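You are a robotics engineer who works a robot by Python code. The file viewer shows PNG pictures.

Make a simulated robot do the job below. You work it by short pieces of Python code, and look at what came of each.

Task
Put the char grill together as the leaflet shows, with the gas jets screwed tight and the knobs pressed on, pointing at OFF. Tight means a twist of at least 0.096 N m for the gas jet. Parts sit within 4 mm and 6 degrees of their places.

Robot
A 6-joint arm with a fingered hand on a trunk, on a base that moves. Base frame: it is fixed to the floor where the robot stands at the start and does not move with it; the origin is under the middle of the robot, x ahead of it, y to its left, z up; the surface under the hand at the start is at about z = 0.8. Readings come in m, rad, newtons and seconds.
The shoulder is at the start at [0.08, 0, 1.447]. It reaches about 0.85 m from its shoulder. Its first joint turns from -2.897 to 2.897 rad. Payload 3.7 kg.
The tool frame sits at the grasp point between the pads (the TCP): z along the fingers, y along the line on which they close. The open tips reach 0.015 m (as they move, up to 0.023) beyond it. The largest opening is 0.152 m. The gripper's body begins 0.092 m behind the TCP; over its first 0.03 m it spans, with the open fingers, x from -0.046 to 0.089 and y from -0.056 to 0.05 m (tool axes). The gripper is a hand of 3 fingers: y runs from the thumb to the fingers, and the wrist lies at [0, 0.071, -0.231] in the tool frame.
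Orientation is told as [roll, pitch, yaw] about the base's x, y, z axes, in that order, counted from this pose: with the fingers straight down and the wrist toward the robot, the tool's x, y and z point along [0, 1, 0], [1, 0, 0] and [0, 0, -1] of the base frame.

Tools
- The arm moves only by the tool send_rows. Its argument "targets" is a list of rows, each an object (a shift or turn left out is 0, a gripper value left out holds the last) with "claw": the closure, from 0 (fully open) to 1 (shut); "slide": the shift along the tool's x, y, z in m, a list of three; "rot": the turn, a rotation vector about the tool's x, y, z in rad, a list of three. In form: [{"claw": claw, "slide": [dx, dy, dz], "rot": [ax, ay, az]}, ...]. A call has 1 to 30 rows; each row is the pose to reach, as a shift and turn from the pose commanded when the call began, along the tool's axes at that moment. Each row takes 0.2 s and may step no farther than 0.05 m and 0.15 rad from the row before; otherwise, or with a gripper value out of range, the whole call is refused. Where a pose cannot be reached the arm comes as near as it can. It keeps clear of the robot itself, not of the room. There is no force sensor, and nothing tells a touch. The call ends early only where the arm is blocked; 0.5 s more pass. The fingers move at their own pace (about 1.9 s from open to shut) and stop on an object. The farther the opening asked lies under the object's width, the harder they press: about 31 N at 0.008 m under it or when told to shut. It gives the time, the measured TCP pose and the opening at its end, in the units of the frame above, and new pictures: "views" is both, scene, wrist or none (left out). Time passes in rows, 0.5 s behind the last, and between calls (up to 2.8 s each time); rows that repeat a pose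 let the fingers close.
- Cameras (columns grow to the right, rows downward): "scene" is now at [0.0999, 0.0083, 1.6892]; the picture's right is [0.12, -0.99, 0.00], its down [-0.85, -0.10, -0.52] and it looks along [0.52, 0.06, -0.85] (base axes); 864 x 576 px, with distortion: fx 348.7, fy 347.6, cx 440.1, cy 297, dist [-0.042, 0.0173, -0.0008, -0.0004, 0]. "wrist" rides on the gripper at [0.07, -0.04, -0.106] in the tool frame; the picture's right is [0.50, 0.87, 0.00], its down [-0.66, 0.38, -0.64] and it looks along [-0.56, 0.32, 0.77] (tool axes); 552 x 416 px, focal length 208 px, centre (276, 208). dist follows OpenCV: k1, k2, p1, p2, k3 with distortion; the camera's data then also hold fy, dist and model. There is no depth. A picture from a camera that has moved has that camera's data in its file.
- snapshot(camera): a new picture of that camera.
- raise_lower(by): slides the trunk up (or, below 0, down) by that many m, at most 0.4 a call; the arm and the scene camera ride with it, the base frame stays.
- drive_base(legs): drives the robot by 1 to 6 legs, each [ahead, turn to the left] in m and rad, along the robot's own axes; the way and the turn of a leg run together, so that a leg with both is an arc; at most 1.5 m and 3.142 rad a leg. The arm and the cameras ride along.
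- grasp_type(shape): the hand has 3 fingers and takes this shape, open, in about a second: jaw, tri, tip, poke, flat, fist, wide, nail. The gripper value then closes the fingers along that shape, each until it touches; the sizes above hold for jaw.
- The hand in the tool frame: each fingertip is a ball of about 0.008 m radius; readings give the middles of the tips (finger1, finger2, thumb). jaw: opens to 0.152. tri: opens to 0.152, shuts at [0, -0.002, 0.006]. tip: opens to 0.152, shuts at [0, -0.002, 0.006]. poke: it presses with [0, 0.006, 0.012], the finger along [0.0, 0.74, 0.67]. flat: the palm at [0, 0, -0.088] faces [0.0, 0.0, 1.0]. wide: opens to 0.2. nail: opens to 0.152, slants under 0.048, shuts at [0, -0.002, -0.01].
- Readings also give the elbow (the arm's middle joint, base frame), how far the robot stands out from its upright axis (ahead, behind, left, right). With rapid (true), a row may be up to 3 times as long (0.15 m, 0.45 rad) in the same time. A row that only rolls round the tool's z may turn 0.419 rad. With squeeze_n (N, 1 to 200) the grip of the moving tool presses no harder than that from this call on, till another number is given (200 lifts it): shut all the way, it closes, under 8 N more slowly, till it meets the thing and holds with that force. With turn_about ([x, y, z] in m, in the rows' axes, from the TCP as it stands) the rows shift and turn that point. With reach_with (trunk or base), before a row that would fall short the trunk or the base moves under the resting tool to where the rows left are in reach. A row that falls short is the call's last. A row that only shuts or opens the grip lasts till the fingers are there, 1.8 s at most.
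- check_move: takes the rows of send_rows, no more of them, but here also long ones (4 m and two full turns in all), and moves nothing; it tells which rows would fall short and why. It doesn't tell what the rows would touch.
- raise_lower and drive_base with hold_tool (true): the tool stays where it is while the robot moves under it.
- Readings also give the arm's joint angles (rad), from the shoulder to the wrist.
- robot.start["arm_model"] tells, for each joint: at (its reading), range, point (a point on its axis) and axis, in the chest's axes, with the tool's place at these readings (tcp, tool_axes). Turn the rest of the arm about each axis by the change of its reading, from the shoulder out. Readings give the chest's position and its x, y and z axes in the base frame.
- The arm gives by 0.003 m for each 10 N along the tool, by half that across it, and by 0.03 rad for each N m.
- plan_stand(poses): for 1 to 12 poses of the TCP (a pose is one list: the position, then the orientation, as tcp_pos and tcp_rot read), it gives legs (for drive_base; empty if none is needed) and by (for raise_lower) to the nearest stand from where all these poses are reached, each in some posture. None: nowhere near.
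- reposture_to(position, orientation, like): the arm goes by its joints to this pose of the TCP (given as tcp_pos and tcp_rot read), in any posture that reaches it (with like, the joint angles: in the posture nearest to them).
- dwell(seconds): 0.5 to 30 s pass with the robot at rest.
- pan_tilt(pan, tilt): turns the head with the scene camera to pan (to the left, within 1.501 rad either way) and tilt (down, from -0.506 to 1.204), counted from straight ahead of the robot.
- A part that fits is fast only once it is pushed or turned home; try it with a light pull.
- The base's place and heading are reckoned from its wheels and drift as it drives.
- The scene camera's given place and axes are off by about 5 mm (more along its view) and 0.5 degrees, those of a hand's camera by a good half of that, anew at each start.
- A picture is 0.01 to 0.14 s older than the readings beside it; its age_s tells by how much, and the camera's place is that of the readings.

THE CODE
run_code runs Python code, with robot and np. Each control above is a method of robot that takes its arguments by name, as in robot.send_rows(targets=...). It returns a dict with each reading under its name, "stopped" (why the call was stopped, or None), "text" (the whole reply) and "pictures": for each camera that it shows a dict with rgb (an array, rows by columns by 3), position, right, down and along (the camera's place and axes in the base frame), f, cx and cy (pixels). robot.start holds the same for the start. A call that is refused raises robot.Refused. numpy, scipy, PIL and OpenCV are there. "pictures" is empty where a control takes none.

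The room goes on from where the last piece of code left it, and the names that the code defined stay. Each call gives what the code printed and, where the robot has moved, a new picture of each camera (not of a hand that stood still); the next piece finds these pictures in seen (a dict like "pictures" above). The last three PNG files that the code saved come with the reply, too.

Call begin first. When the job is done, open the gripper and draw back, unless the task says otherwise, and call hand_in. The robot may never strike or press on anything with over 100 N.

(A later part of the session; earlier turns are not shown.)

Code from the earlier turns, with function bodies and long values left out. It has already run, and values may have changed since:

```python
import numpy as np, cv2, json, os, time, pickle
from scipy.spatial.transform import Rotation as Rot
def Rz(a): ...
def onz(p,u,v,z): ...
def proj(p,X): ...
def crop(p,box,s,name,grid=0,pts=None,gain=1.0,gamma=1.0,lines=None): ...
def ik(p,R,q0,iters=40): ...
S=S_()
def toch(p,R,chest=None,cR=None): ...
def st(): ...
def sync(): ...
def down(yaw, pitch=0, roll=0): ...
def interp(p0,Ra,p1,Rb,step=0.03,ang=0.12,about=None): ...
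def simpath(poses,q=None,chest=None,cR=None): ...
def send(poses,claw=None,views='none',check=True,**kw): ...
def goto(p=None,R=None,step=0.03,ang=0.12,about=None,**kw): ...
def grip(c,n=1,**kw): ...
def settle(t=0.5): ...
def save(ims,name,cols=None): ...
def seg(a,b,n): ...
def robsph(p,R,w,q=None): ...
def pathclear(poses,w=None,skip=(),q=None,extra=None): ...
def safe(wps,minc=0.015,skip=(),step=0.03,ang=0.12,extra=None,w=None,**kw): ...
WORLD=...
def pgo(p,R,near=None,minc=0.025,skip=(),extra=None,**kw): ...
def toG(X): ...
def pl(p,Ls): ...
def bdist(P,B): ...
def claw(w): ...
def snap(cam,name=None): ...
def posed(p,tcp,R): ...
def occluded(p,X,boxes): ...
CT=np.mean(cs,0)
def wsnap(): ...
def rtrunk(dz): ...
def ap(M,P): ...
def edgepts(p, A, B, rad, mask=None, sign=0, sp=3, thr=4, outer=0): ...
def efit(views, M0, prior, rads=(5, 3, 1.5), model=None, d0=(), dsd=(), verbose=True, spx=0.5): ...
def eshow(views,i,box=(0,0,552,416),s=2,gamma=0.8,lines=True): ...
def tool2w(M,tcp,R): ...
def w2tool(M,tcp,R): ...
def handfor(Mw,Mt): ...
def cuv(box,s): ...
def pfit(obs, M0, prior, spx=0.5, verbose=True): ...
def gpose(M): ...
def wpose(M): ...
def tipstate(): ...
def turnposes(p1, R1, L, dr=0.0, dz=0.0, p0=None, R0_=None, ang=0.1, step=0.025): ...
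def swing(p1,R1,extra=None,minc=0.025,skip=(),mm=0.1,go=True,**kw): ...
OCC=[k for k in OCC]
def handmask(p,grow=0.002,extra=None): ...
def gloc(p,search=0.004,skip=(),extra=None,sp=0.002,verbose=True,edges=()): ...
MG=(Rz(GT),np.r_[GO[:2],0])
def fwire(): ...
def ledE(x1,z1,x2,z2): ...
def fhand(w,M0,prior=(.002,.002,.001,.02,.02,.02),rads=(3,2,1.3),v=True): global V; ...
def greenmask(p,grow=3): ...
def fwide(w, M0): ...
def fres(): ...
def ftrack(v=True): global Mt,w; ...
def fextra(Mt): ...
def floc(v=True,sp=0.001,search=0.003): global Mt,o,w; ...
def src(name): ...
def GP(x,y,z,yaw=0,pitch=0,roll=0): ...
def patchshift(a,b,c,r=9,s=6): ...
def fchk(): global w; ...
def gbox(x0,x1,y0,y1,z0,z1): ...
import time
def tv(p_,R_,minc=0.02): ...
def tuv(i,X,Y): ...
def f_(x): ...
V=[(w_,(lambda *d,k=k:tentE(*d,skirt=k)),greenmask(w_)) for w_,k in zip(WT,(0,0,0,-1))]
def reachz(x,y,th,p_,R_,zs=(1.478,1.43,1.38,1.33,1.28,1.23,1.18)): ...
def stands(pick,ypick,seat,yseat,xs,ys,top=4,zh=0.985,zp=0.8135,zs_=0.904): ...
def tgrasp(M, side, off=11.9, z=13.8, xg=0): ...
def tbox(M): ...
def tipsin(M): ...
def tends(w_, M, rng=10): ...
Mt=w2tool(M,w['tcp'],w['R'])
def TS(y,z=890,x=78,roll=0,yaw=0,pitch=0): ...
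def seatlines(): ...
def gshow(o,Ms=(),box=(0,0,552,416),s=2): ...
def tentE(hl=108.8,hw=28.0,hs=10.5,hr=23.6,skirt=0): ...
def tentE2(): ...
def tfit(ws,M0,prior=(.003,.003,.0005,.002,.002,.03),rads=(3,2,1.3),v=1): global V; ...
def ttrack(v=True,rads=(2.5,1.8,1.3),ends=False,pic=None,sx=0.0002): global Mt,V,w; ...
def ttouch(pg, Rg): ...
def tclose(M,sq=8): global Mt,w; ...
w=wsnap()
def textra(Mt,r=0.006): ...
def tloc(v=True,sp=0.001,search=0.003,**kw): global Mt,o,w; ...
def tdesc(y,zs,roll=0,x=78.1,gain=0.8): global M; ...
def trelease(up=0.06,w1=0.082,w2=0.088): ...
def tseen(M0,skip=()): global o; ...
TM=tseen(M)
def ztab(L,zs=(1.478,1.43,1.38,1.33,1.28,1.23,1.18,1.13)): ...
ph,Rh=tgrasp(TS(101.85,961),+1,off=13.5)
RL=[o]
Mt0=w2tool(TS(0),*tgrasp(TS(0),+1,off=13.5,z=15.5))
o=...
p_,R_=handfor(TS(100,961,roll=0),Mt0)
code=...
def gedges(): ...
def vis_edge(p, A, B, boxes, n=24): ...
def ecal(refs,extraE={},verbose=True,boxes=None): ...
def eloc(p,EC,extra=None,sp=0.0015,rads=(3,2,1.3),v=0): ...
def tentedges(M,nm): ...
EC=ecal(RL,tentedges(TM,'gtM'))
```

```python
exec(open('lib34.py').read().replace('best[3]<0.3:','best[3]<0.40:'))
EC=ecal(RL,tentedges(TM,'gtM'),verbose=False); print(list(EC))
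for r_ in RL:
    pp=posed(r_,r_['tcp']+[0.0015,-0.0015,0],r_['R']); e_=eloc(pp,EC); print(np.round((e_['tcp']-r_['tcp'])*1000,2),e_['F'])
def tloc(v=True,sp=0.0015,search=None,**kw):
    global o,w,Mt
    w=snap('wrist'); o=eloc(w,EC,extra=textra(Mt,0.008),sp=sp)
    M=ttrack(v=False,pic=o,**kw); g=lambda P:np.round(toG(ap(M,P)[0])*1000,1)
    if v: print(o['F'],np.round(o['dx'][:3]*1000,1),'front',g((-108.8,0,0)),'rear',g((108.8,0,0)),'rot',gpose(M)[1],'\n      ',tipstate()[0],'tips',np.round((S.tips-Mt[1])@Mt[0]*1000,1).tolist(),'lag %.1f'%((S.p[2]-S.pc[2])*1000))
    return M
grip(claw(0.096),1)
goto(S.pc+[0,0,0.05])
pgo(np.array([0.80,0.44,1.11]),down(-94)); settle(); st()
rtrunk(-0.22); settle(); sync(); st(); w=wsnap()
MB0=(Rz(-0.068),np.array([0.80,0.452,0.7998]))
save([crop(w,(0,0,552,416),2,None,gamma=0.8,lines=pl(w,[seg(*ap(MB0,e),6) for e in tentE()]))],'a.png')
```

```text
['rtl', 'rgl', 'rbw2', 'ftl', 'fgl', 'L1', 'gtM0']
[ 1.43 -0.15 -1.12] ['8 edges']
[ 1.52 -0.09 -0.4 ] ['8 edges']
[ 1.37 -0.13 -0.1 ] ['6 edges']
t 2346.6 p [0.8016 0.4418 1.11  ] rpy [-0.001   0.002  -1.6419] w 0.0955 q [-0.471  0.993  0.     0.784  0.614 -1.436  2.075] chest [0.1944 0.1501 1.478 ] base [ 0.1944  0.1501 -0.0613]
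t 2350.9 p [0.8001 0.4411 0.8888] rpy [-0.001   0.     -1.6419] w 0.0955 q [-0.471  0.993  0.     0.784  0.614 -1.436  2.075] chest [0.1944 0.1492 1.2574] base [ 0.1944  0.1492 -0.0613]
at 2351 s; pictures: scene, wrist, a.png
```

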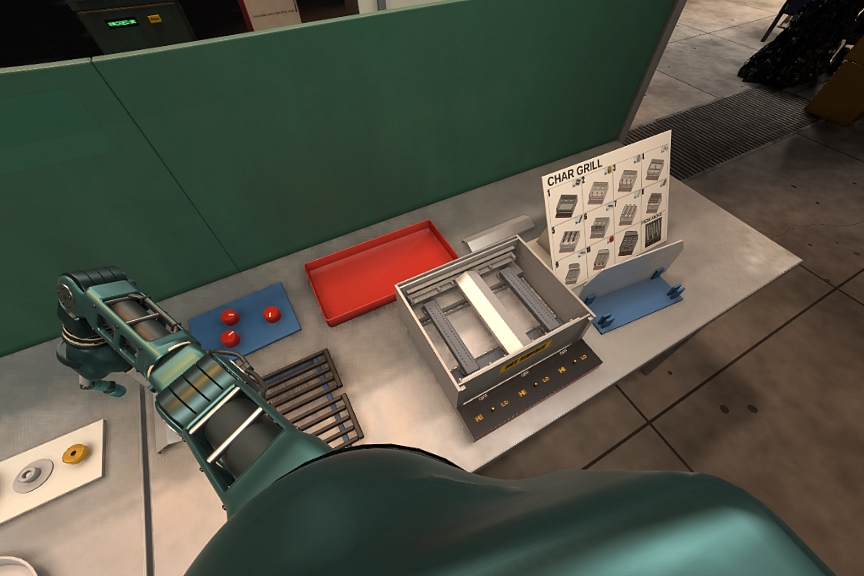

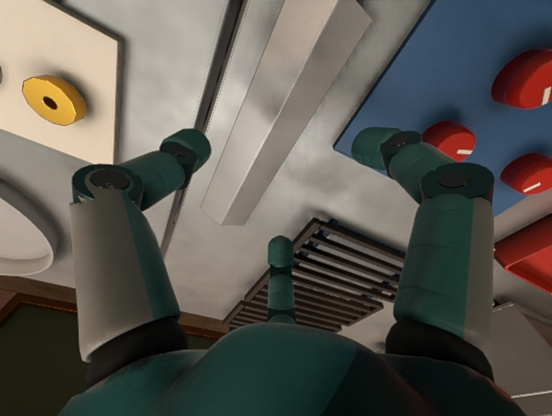

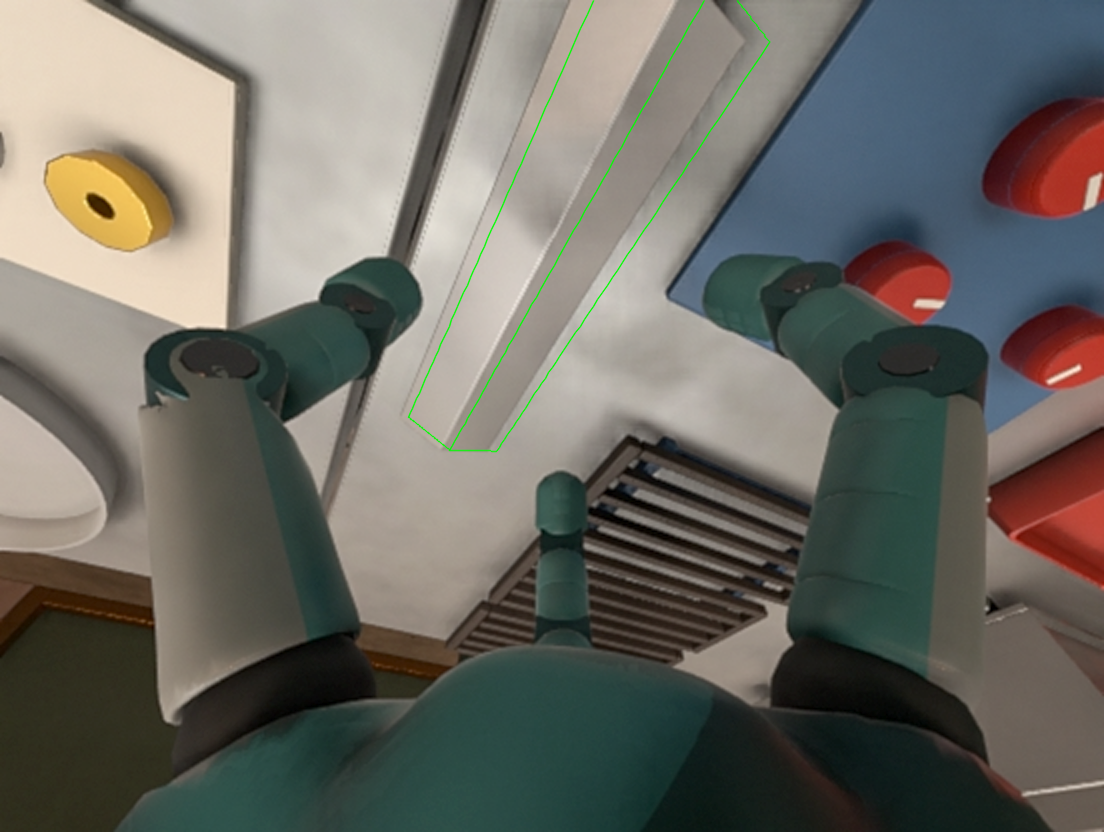

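```python
c_=cuv((0,0),2); wB=w
M=pfit([(w,(108.8,-28,10.5),c_(744,40)),(w,(-108.8,28,10.5),c_(402,412)),(w,(-108.8,0,23.6),c_(442,448)),(w,(-108.8,-28,10.5),c_(490,449)),(w,[(108.8,28,10.5),(-108.8,28,10.5)],c_(570,0))],MB0,(.01,.01,.0005,.002,.002,.05))
MT=tfit([w],M); print(wpose(MT))
for uv in ((487,20),(412,250),(455,20),(390,250)): X=onz(w,*c_(*uv),0.80); print('seam',np.round((X-MT[1])@MT[0]*1000,1))
for uv in ((668,295),(860,0)): X=onz(w,*c_(*uv),0.803); print('mat',np.round((X-MT[1])@MT[0]*1000,1))
save([eshow(V,0)],'a.png')
t=open('lib34.py').read().replace('best[3]<0.3:','best[3]<0.40:').replace("    eloc.V=[(p,E,m)]; M=efit(eloc.V,M0,","    eloc.V=[(p,E,m)]; M=efit(eloc.V,ecoarse(p,E,m,M0,2.5*sp),")
t+='''
def ecoarse(p,E,m,M0,rng):
    im=cv2.GaussianBlur(p['rgb'].astype(np.float32).mean(2),(0,0),0.8); X=[];D=[];SG=[];WT_=[]
    for a,b,op in E:
        A,B=ap(M0,[a,b]); P=A+np.linspace(0,1,60)[:,None]*(B-A); P=P[(P-p['position'])@p['along']>0.03]
        if not len(P): continue
        U=proj(p,P); d=proj(p,P+(B-A)*1e-3)-U; d/=np.linalg.norm(d,axis=1,keepdims=True)
        ok=(U>3).all(1)&(U[:,0]<548)&(U[:,1]<412); P,U,d=P[ok],U[ok],d[ok]; ok=~m[U[:,1].astype(int),U[:,0].astype(int)]
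        if ok.sum()<2: continue
        X.append(P[ok]); D.append(np.c_[-d[ok,1],d[ok,0]]*op['sign']); WT_.append(np.full(ok.sum(),1/max(ok.sum(),4)))
    if not X: return M0
    X=np.vstack(X); N=np.vstack(D); W=np.concatenate(WT_); best=(-1e9,0)
    g=lambda Q:cv2.remap(im,Q[None,:,0].astype(np.float32),Q[None,:,1].astype(np.float32),cv2.INTER_LINEAR)[0]
    for dx in np.arange(-rng,rng+1e-6,0.0004):
        for dy in np.arange(-rng,rng+1e-6,0.0004):
            d=M0[0]@[dx,dy,0]; U=proj(p,X+d); sc=(np.clip(g(U+N)-g(U-N),-10,30)*W).sum()*(1-0.1*(dx*dx+dy*dy)/rng**2)
            if sc>best[0]: best=(sc,d)
    return (M0[0],M0[1]+best[1])
'''
open('lib34.py','w').write(t); exec(t)
for r_ in RL:
  for sh in ((0.002,-0.002),(-0.0025,0.001)):
    pp=posed(r_,r_['tcp']+[*sh,0],r_['R']); e_=eloc(pp,EC,rads=(2,1.3)); print(np.round((e_['tcp']-r_['tcp'])*1000,2),e_['F'])
```

```text
pfit d [-3.   5.5 -1.9] [-0.02 -0.09  0.75] res [ 0.9 -0.3 -0.6  2.1 -0.1  0.1 -0.6  0.  -0.2]
efit d [-0.4  0.3  0.8] [0.02 0.06 0.03] dims [] sd [0.1 0.1 0.2] [0.11 0.11 0.12] []
(array([796.7, 457.8, 798.6]), array([-0.01, -0.03, -3.11]))
seam [72.4 50.1  1.4]
seam [-15.1  50.6   1.4]
seam [67.2 59.7  1.4]
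seam [-20.   59.4   1.4]
mat [ 24.8 -64.8   4.4]
mat [135.  -55.5   4.3]
[-0.11 -0.05 -0.45] ['8 edges']
[-0.12 -0.03 -0.46] ['8 edges']
[0.01 0.12 0.04] ['8 edges']
[0.   0.13 0.05] ['8 edges']
[ 0.02 -0.02  0.11] ['7 edges']
[ 0.02 -0.02  0.11] ['7 edges']
at 2351 s; pictures: a.png
```

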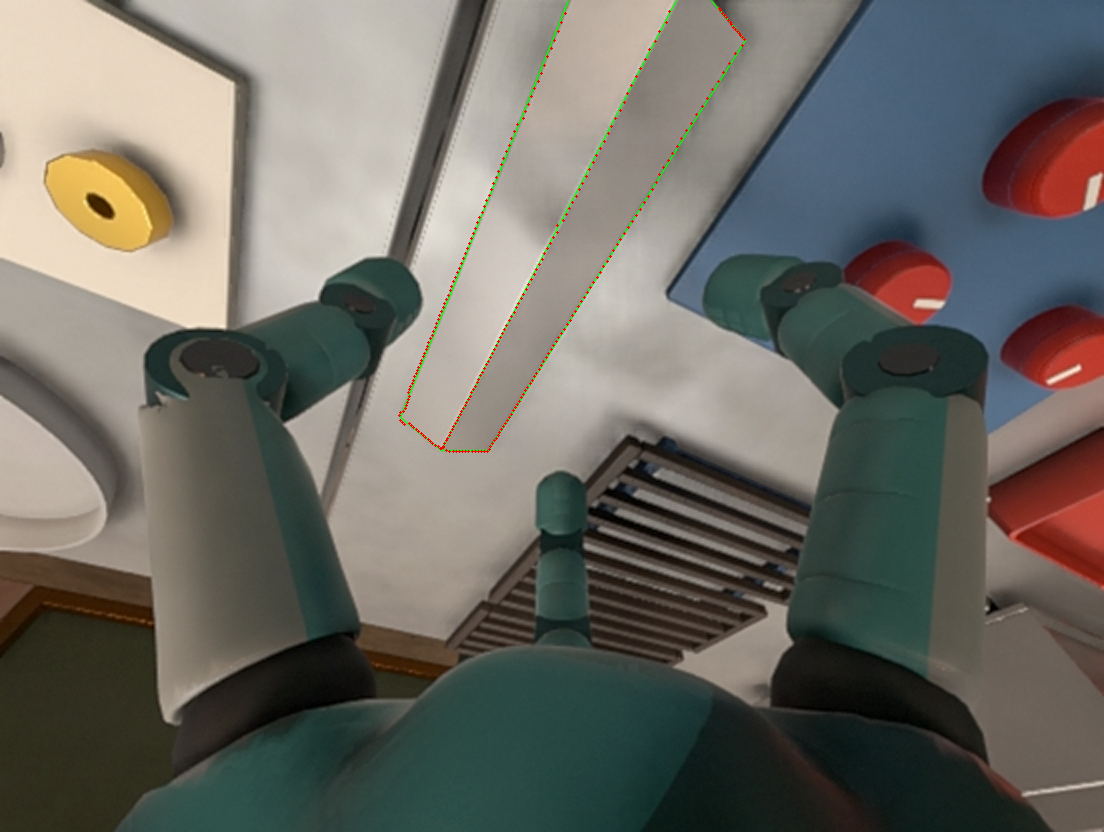

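```python
WORLD['tentB']=tbox(MT)
pg,Rg=tgrasp(MT,-1,z=14.2)
rtrunk(-0.03); goto(pg+[0,0,0.04],Rg); settle(); w=wsnap(); M1=tfit([w],MT); print(wpose(M1),S.q)
MT=(M1[0],np.r_[M1[1][:2],0.7995]); pg,Rg=tgrasp(MT,-1,z=14.0)
ttouch(pg,Rg); print(tipsin(MT),S.q); tclose(MT)
goto(S.pc+[0,0,0.012],step=0.003); ttrack(sx=0.002,ends=True)
save([eshow(V,0)],'a.png')
```

```text
efit d [-0.   0.4  0.7] [0.   0.07 0.07] dims [] sd [0.1 0.1 0.2] [0.11 0.11 0.11] []
(array([796.6, 458.2, 799.3]), array([-0.01,  0.04, -3.04])) [-0.48   0.984  0.     0.775  0.618 -1.428  2.059]
touch dz 0.0005 [ 0.8 -0.4  1.6]
[[50.1, -39.3, 10.7], [-48.1, -39.1, 10.1], [0.8, 45.6, 11.1]] [-0.483  1.     0.     0.599  0.635 -1.295  1.965]
('w 75.0 r', array([45.7, 45.7, 46.2]), array([6.8, 6.3, 5.8]))
ends -2.0
w 73.3 r pose [795.7 459.3 799.4] [ 0.13  0.37 -2.98] tips [[38.5, -33.9, 10.3], [-36.5, -34.2, 10.9], [1.2, 34.1, 10.4]] [99, 79, 125, 1, 23, 14]
ends 1.0
w 73.2 r pose [797.  460.7 810.2] [ 0.29  0.84 -3.04] tips [[37.1, -32.9, 10.9], [-36.6, -35.2, 10.7], [-0.7, 33.8, 10.0]] [100, 84, 127, 2, 23, 17]
at 2362 s; pictures: scene, wrist, a.png
```

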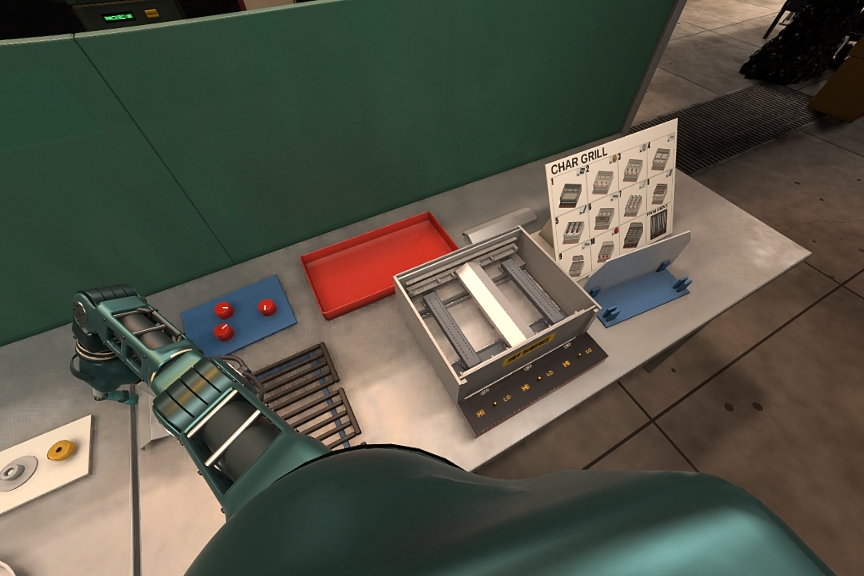

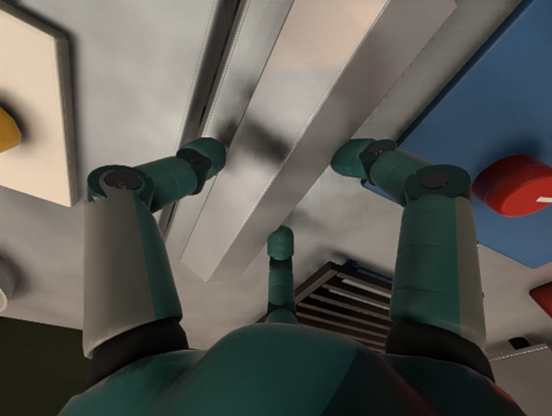

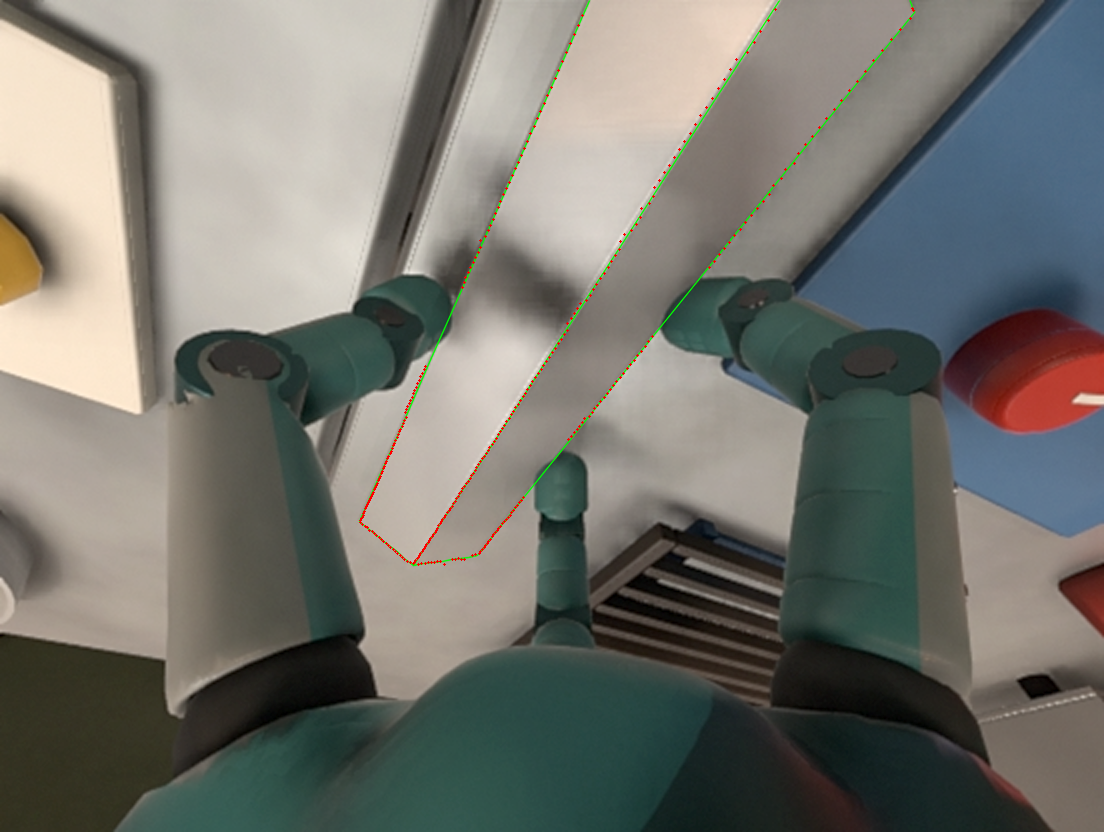

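```python
del WORLD['tentB']
Mt=(Mt[0]@Rz(np.pi),Mt[1]); TX=textra(Mt)
rtrunk(1.478-S.chest[2]); sync(); st()
ph,Rh=handfor(TS(101.85,965),Mt)
ps=swing(ph,Rh,extra=TX,minc=0.02,go=False)
print(np.round([p_ for p_,R_ in ps[::4]],3).tolist(), max(np.degrees(np.arccos(-R_[2,2])) for p_,R_ in ps))
if max(np.degrees(np.arccos(-R_[2,2])) for p_,R_ in ps)<32:
    send(ps); settle(); M=tloc(sp=0.002,sx=0.001); save([gshow(o,[M])],'a.png')
```

```text
t 2366.0 p [0.796  0.448  1.0774] rpy [-0.003   0.     -1.6239] w 0.0736 q [-0.483  0.99   0.     0.677  0.627 -1.349  2.007] chest [0.1956 0.1505 1.4748] base [ 0.1956  0.1505 -0.0613]
swing lean 40 dz 0.04 dr 0.12 (0.0325, 'gfront', 0.11) 37
[[0.809, 0.434, 1.081], [0.854, 0.373, 1.097], [0.888, 0.303, 1.095], [0.905, 0.224, 1.084], [0.899, 0.141, 1.073], [0.867, 0.062, 1.062], [0.812, -0.003, 1.052], [0.742, -0.05, 1.041], [0.665, -0.078, 1.017], [0.587, -0.087, 0.981]] 40.1163430684541
at 2366 s; pictures: scene, wrist
```

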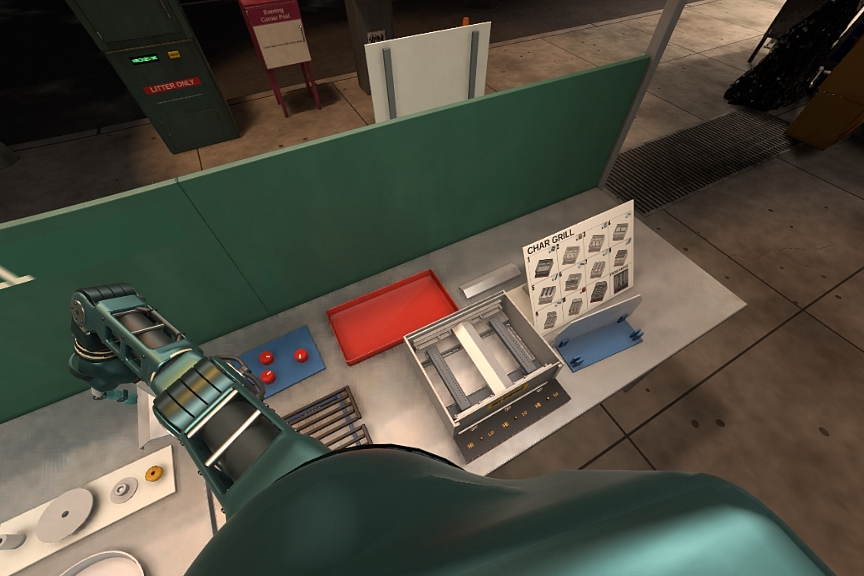

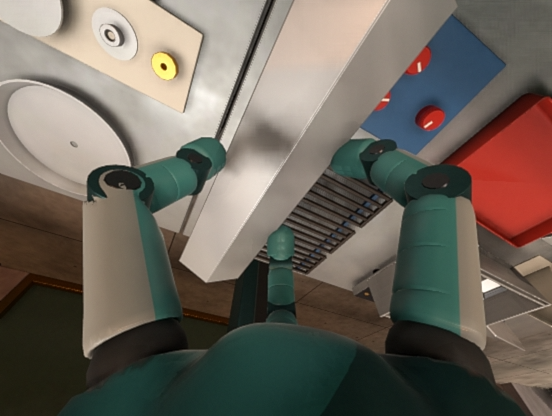

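```python
def trylow(pa_list,pb_list,ph,Rh,Ls=(0,10,15,20,25,30)):
    Ra=S.Rc
    for L in Ls:
        for pa in pa_list:
            for pb in pb_list:
                for dr in (0.0,0.06,0.12):
                    pa=np.array(pa,float); pb=np.array(pb,float)
                    ps=interp(S.pc,S.Rc,pa,Ra,0.03,0.12)+turnposes(pb,Rh,L,dr,0.0,p0=pa,R0_=Ra)+interp(pb,Rh,np.r_[pb[:2]*0.7+ph[:2]*0.3,ph[2]+0.01],Rh,0.025,0.1)
                    ps+=interp(ps[-1][0],Rh,ph,Rh,0.025,0.1)
                    q,m,e,j=simpath(ps)
                    if m<0.06 or e>1e-3 or j>0.45: continue
                    qs=[S.q]
                    c=pathclear(ps,extra=TX)
                    if c[0]>0.02: print(L,pa,pb,dr,c,len(ps)); return ps
    return None
t0_=time.time()
ps=trylow([(0.66,0.30,0.94),(0.62,0.28,0.91)],[(0.64,0.10,0.92),(0.60,0.08,0.94)],ph,Rh); print(time.time()-t0_)
if ps is not None:
    q=S.q; q4=[]
    for p_,R_ in ps:
        q,_=ik(*toch(p_,R_),q); q4.append(q[3])
    print('min q4',min(q4))
    if min(q4)>0.33:
        send(ps); settle(); M=tloc(sp=0.002,sx=0.001); save([gshow(o,[M])],'a.png')
```

```text
10 [0.62 0.28 0.91] [0.64 0.1  0.92] 0.12 (0.0318, 'gL', 0.09) 52
4.202922105789185
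min q4 0.2798154173637415
at 2366 s; pictures: none, as the robot has not moved
```

```python
def minq4(ps):
    q=S.q; q4=[]
    for p_,R_ in ps:
        q,_=ik(*toch(p_,R_),q); q4.append(q[3])
    return min(q4)
def trylow(pa_list,pb_list,ph,Rh,Ls=(0,10,15,20,25,30),drs=(0.0,0.05,0.09,0.12)):
    Ra=S.Rc
    for L in Ls:
        for pa in pa_list:
            for pb in pb_list:
                for dr in drs:
                    pa=np.array(pa,float); pb=np.array(pb,float)
                    ps=interp(S.pc,S.Rc,pa,Ra,0.03,0.12)+turnposes(pb,Rh,L,dr,0.0,p0=pa,R0_=Ra)+interp(pb,Rh,np.r_[pb[:2]*0.7+ph[:2]*0.3,ph[2]+0.01],Rh,0.025,0.1)
                    ps+=interp(ps[-1][0],Rh,ph,Rh,0.025,0.1)
                    q,m,e,j=simpath(ps)
                    if m<0.06 or e>1e-3 or j>0.45 or minq4(ps)<0.36: continue
                    c=pathclear(ps,extra=TX)
                    if c[0]>0.02: print(L,pa,pb,dr,c,len(ps)); return ps
    return None
ps=trylow([(0.66,0.30,0.94),(0.62,0.28,0.91)],[(0.64,0.10,0.92),(0.60,0.08,0.94)],ph,Rh)
if ps is not None:
    send(ps); settle(); M=tloc(sp=0.002,sx=0.001); save([gshow(o,[M])],'a.png')
```

```text
15 [0.66 0.3  0.94] [0.64 0.1  0.92] 0.12 (0.0318, 'gL', 0.1) 52
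['4 edges'] [ 1.1  0.3 -0.2] front [-27.3 102.1 964. ] rear [190.3 102.8 962.7] rot [-0.47  0.33  0.17] 
       w 72.5 r tips [[-36.1, 33.8, 10.8], [36.7, 33.2, 10.0], [0.1, -33.9, 8.7]] lag -1.4
at 2379 s; pictures: scene, wrist, a.png
```

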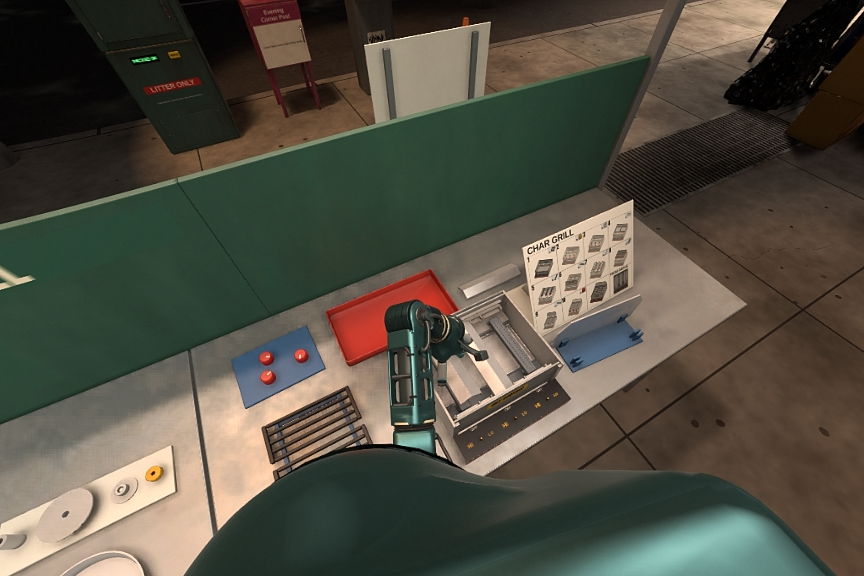

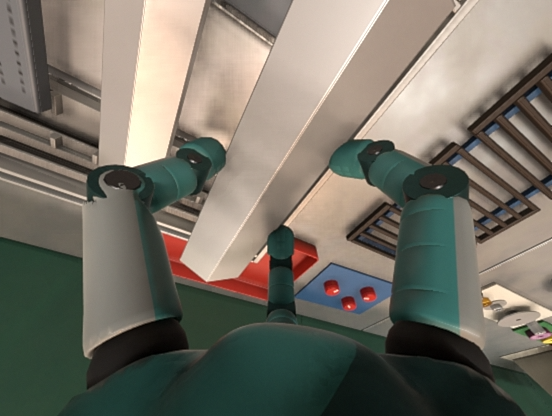

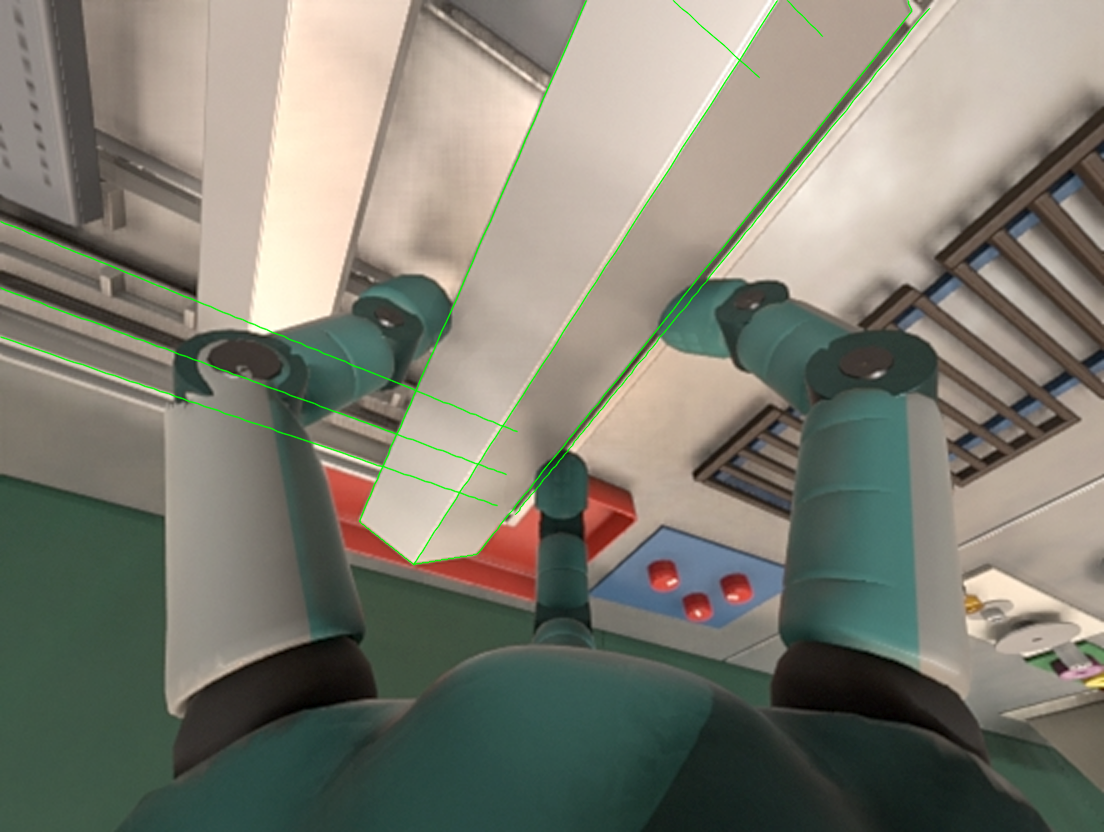

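```python
tdesc(101.85,(940,924),roll=3.5,gain=0.9)
save([gshow(o,[M])],'a.png'); save([crop(o,(400,0,520,90),7,None,gamma=0.8),gshow(o,[M],(400,0,520,90),7)],'b.png')
print([(list(EC)[0],)], [(o_[1],len(o_[2])) for o_ in efit.obs])
```

```text
['6 edges'] [-0.1  0.6  0.3] front [-28.8 101.8 940.8] rear [188.8 103.2 939.7] rot [3.05 0.29 0.36] 
       w 72.3 r tips [[-36.2, 33.9, 10.7], [36.6, 33.2, 10.4], [-0.0, -33.9, 8.6]] lag -1.4
['6 edges'] [1.4 1.3 0.3] front [-32.1 102.3 923.4] rear [185.5 101.7 924. ] rot [ 3.48 -0.15 -0.15] 
       w 72.5 r tips [[-36.2, 33.9, 10.6], [36.6, 33.3, 10.1], [-0.0, -33.8, 8.5]] lag -1.8
[('rtl',)] [(0, 85), (1, 101), (2, 127), (3, 21), (4, 23), (5, 2)]
at 2381 s; pictures: scene, wrist, a.png, b.png
```

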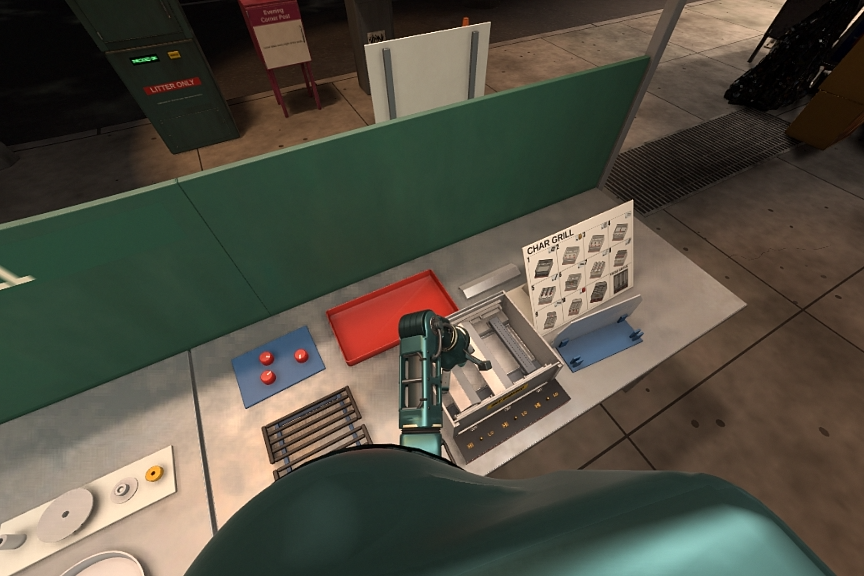

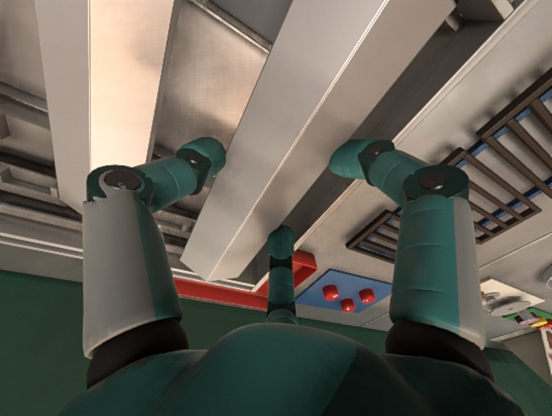

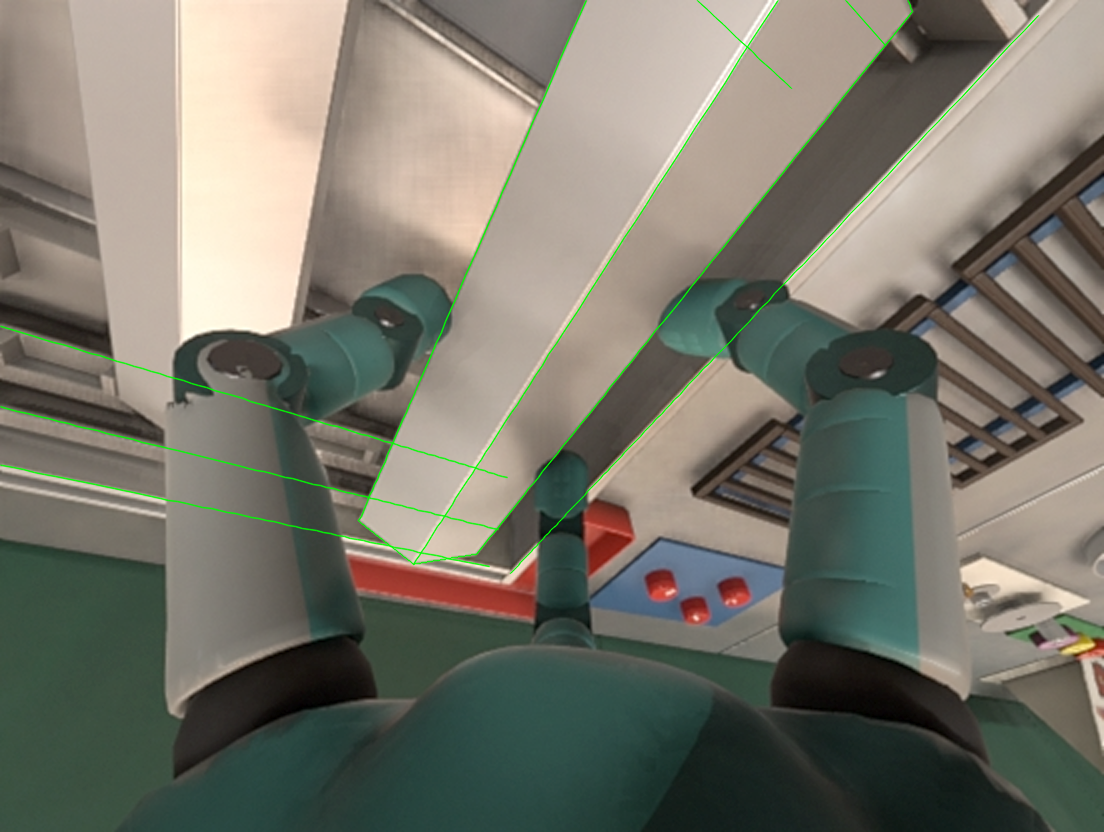

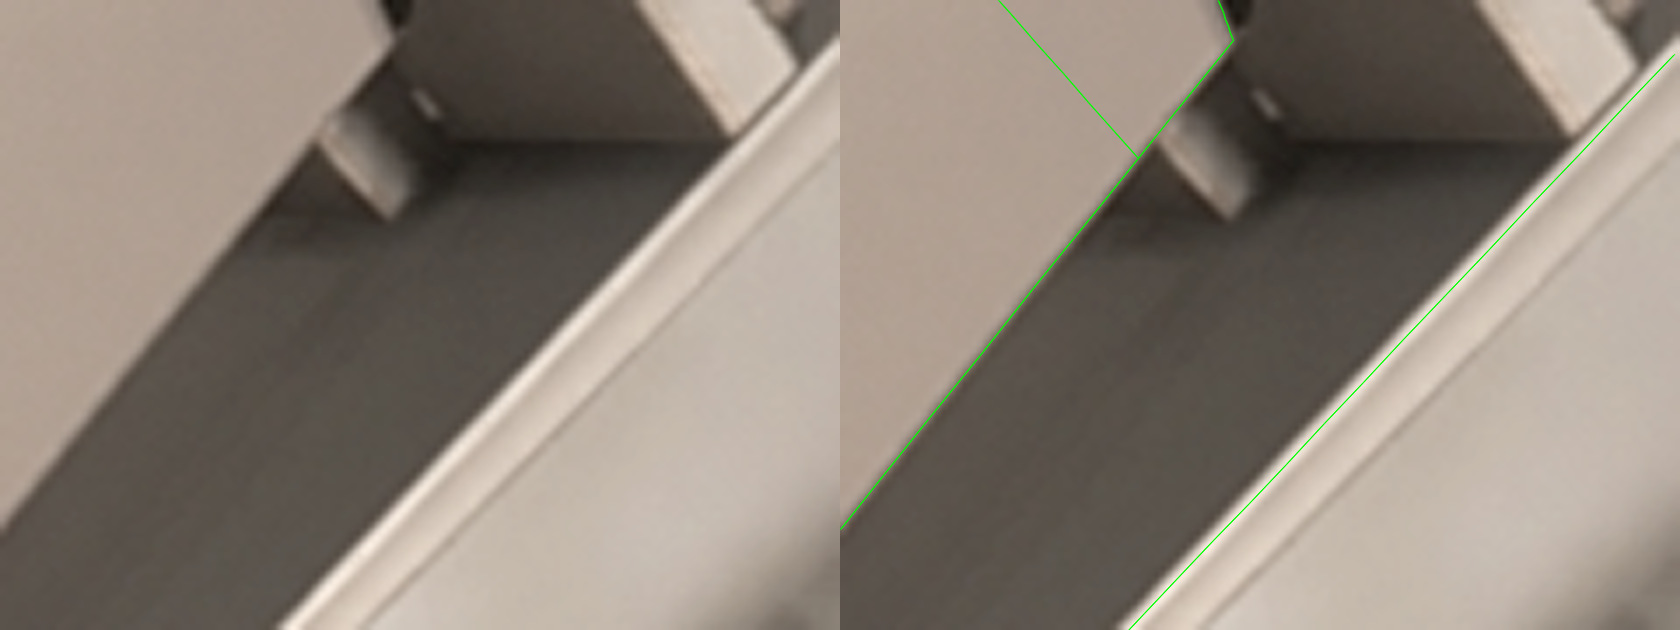

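```python
def edgex_(p,A,B,ax,sign=0,rad=5):
    Aw,Bw=ap(MG,[A,B]); r=[]
    for t,u,nn,g in edgepts(p,Aw,Bw,rad,None,sign=sign,sp=1.5,thr=8): r.append(toG(onz(p,u[0],u[1],A[2]/1000))[ax]*1000)
    return (round(float(np.median(r)),2),len(r)) if r else None
for p in (RL[1],o): print(edgex_(p,(-41.8,140,933.6),(-41.8,151,933.6),0,sign=0),edgex_(p,(-36.3,146,912),(-36.3,152,912),0,rad=3))
```

```text
None (-36.08, 7)
(-40.66, 6) (-35.3, 6)
at 2381 s; pictures: none, as the robot has not moved
```

```python
def sgn(p,A,B):
    Aw,Bw=ap(MG,[A,B]); s=[sum(a[3] for a in edgepts(p,Aw,Bw,2.5,None,sign=k,sp=1.5)) for k in (1,-1)]; return 1 if s[0]>s[1] else -1
for nm,A,B in (('fpL',(-41.6,125,933.6),(-41.6,151,933.6)),('post',(-36.1,144.5,912),(-36.1,152,912))):
    EC[nm]=(np.array(A,float),np.array(B,float),sgn(o,np.add(A,(0.9,0,0)),np.add(B,(0.9,0,0)))); print(EC[nm])
o=eloc(w,EC,extra=textra(Mt,0.008),v=2); M=tool2w(Mt,o['tcp'],o['R']); print(gpose(M))
tdesc(101.85,(922.5,),roll=3.5,gain=0.8)
c=toG(M[1])*1000; print(edgex_(o,(-41.8,140,933.6),(-41.8,151,933.6),0,sign=0),edgex_(o,(-36.3,146,912),(-36.3,152,912),0,rad=3))
if abs(c[0]-78.1)>0.8: tdesc(101.85,(922,),roll=3.5,gain=0.6)
c=toG(M[1])*1000
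if abs(c[0]-78.1)<=1.0: tdesc(101.85,(915,904),roll=3.5,gain=0.6)
save([gshow(o,[M])],'a.png')
```

```text
(array([-41.6, 125. , 933.6]), array([-41.6, 151. , 933.6]), -1)
(array([-36.1, 144.5, 912. ]), array([-36.1, 152. , 912. ]), -1)
efit d [ 0.2 -0.3 -0.3] [ 0.04  0.06 -0.09] dims [] sd [0.1 0.1 0.1] [0.08 0.08 0.07] []
   [(0, 0, 16, -0.1), (0, 1, 6, 0.2), (0, 2, 26, 0.9), (0, 3, 41, -0.8), (0, 7, 69, 0.2), (0, 8, 56, -0.0), (0, 9, 5, -0.1), (0, 10, 1, 0.4)]
(array([ 76. , 102.1, 923.9]), array([ 3.45, -0.21, -0.06]))
['8 edges'] [ 0.1  0.8 -0.1] front [-31.7 101.6 922.5] rear [185.9 101.3 923.9] rot [ 3.56 -0.37 -0.07] 
       w 72.7 r tips [[-36.3, 34.0, 10.6], [36.5, 33.3, 9.9], [-0.1, -33.8, 8.5]] lag 0.0
(-41.56, 6) (-36.19, 6)
['8 edges'] [0.1 1.  0.7] front [-30.9 100.8 922.6] rear [186.7 100.6 922.3] rot [ 3.14  0.06 -0.06] 
       w 72.3 r tips [[-36.2, 34.0, 10.6], [36.6, 33.3, 10.0], [-0.1, -33.8, 8.5]] lag -1.4
['8 edges'] [ 0.7  1.6 -0.5] front [-31.  103.3 914.5] rear [186.6 102.8 914.6] rot [ 3.81 -0.02 -0.15] 
       w 72.8 r tips [[-36.3, 34.0, 10.6], [36.7, 34.2, 11.3], [-0.1, -33.8, 8.5]] lag -0.7
['8 edges'] [-0.4  1.3  0.5] front [-30.2 102.5 905.9] rear [187.4 102.3 904.3] rot [ 3.52  0.42 -0.07] 
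       w 72.6 r tips [[-36.2, 34.0, 10.6], [36.6, 33.1, 11.4], [-0.0, -33.7, 8.5]] lag -0.5
at 2384 s; pictures: scene, wrist, a.png
```

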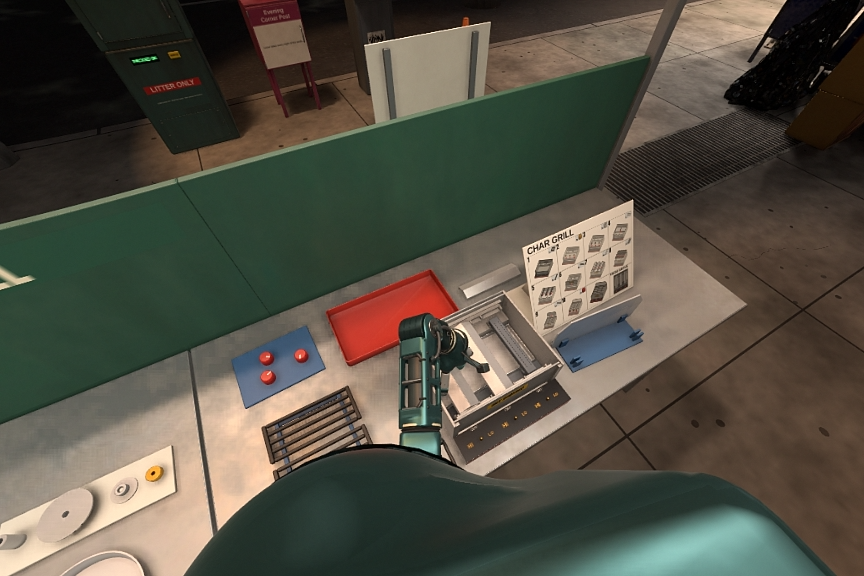

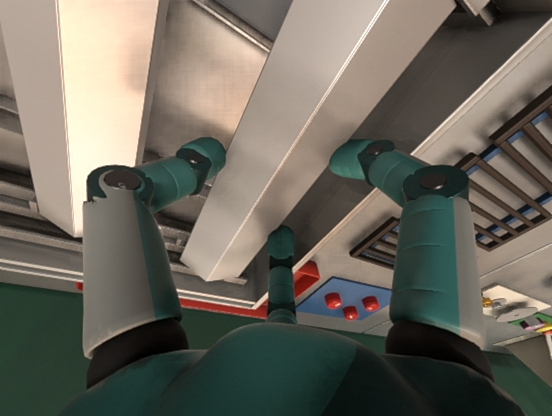

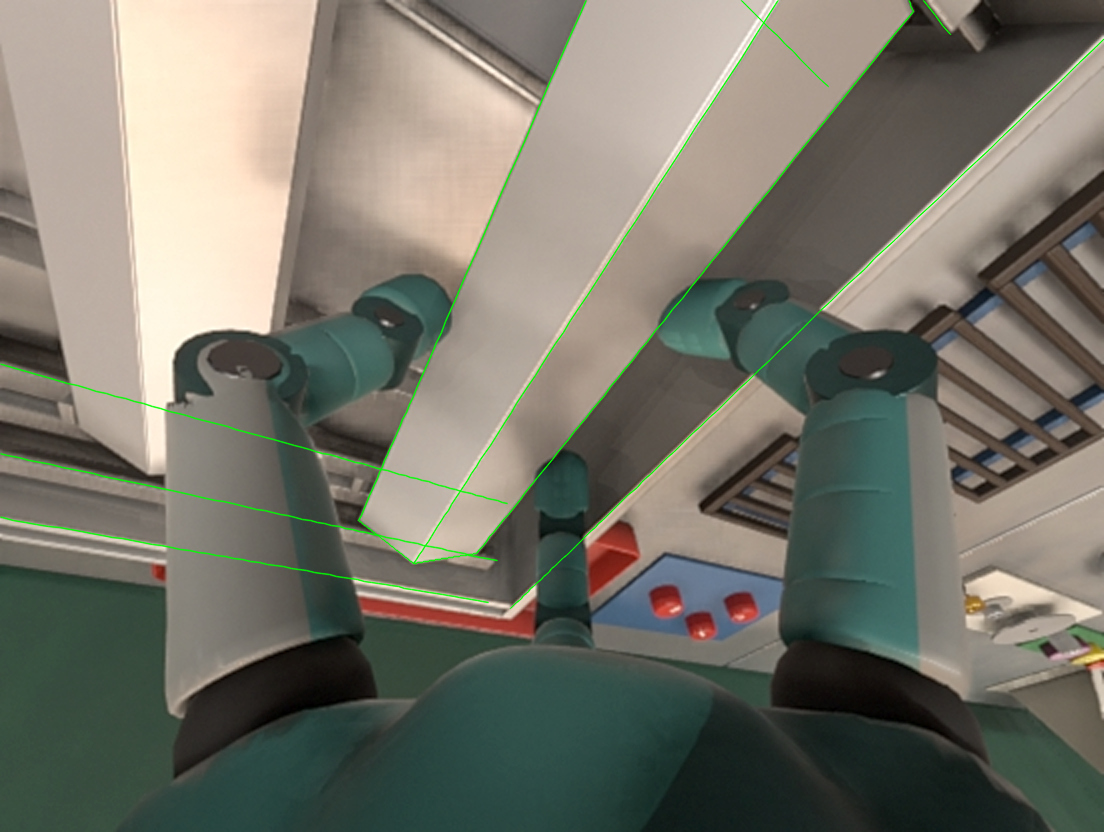

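```python
tdesc(101.6,(898,894),roll=3.2,gain=0.7)
tdesc(101.6,(892.3,),roll=2.5,gain=0.6)
for i in range(3):
    z0=M[1][2]; goto(S.pc+[0,0,-0.0012]); M=tloc(sx=0.0005)
    if z0-M[1][2]<0.0005 and S.p[2]-S.pc[2]>0: break
```

```text
['7 edges'] [0.4 0.9 0.3] front [-30.5 101.6 899.4] rear [187.1 103.  899.2] rot [3.12 0.07 0.37] 
       w 72.5 r tips [[-36.2, 34.0, 10.6], [36.6, 33.0, 11.2], [-0.0, -33.8, 8.5]] lag 1.6
['7 edges'] [0.7 1.  1. ] front [-30.9 101.7 893.8] rear [186.7 100.7 893. ] rot [ 3.12  0.2  -0.26] 
       w 72.4 r tips [[-36.2, 33.9, 10.7], [36.6, 33.0, 11.4], [0.0, -33.8, 8.5]] lag 0.5
['7 edges'] [-0.1  1.5  0.6] front [-31.4 101.7 891.7] rear [186.2 101.2 892.9] rot [ 2.74 -0.3  -0.14] 
       w 72.5 r tips [[-36.2, 34.0, 10.6], [36.6, 33.0, 11.3], [-0.1, -33.8, 8.3]] lag 0.1
['7 edges'] [0.5 0.9 1. ] front [-31.3 101.8 891.5] rear [186.3 101.1 892.6] rot [ 2.21 -0.29 -0.18] 
       w 72.7 r tips [[-36.2, 33.9, 10.6], [36.6, 32.9, 11.2], [-0.1, -33.8, 7.8]] lag 1.0
at 2387 s; pictures: scene, wrist
```

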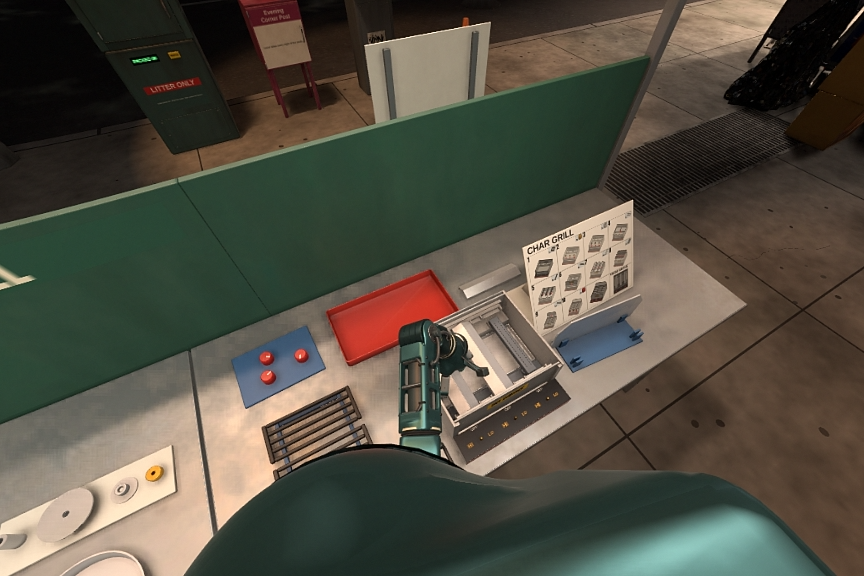

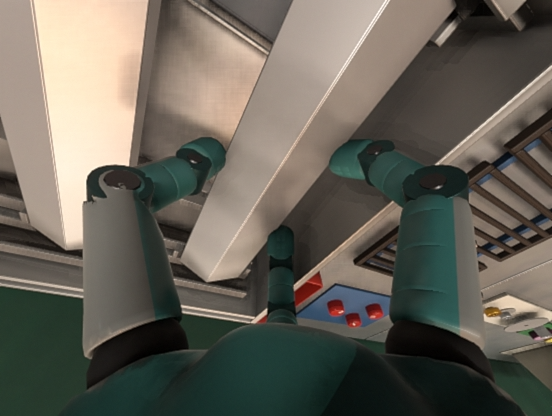

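```python
trelease(up=0.065,w1=0.081,w2=0.085)
def tseen(M0):
    global o
    o=eloc(snap('wrist'),EC,extra=textra(w2tool(M0,S.p,S.R),0.008))
    M=tfit([o],M0,prior=(.001,.002,.002,.03,.01,.01),rads=(3,2,1.3),v=0); g=lambda P:np.round(toG(ap(M,P)[0])*1000,1)
    print('front',g((-108.8,0,0)),'rear',g((108.8,0,0)),'rot',gpose(M)[1]); return M
TL=tseen(TS(101.85,890.5)); save([gshow(o,[TL])],'a.png')
```

```text
('w 79.6 r', array([46.7, 46.9, 49.3]), array([5.8, 6.5, 5.7]))
('w 84.7 r', array([50.8, 50.4, 50.3]), array([6.7, 6.4, 6.2]))
front [-31.3 101.2 890.2] rear [186.3 101.1 891.2] rot [-1.23 -0.26 -0.01]
at 2392 s; pictures: scene, wrist, a.png
```

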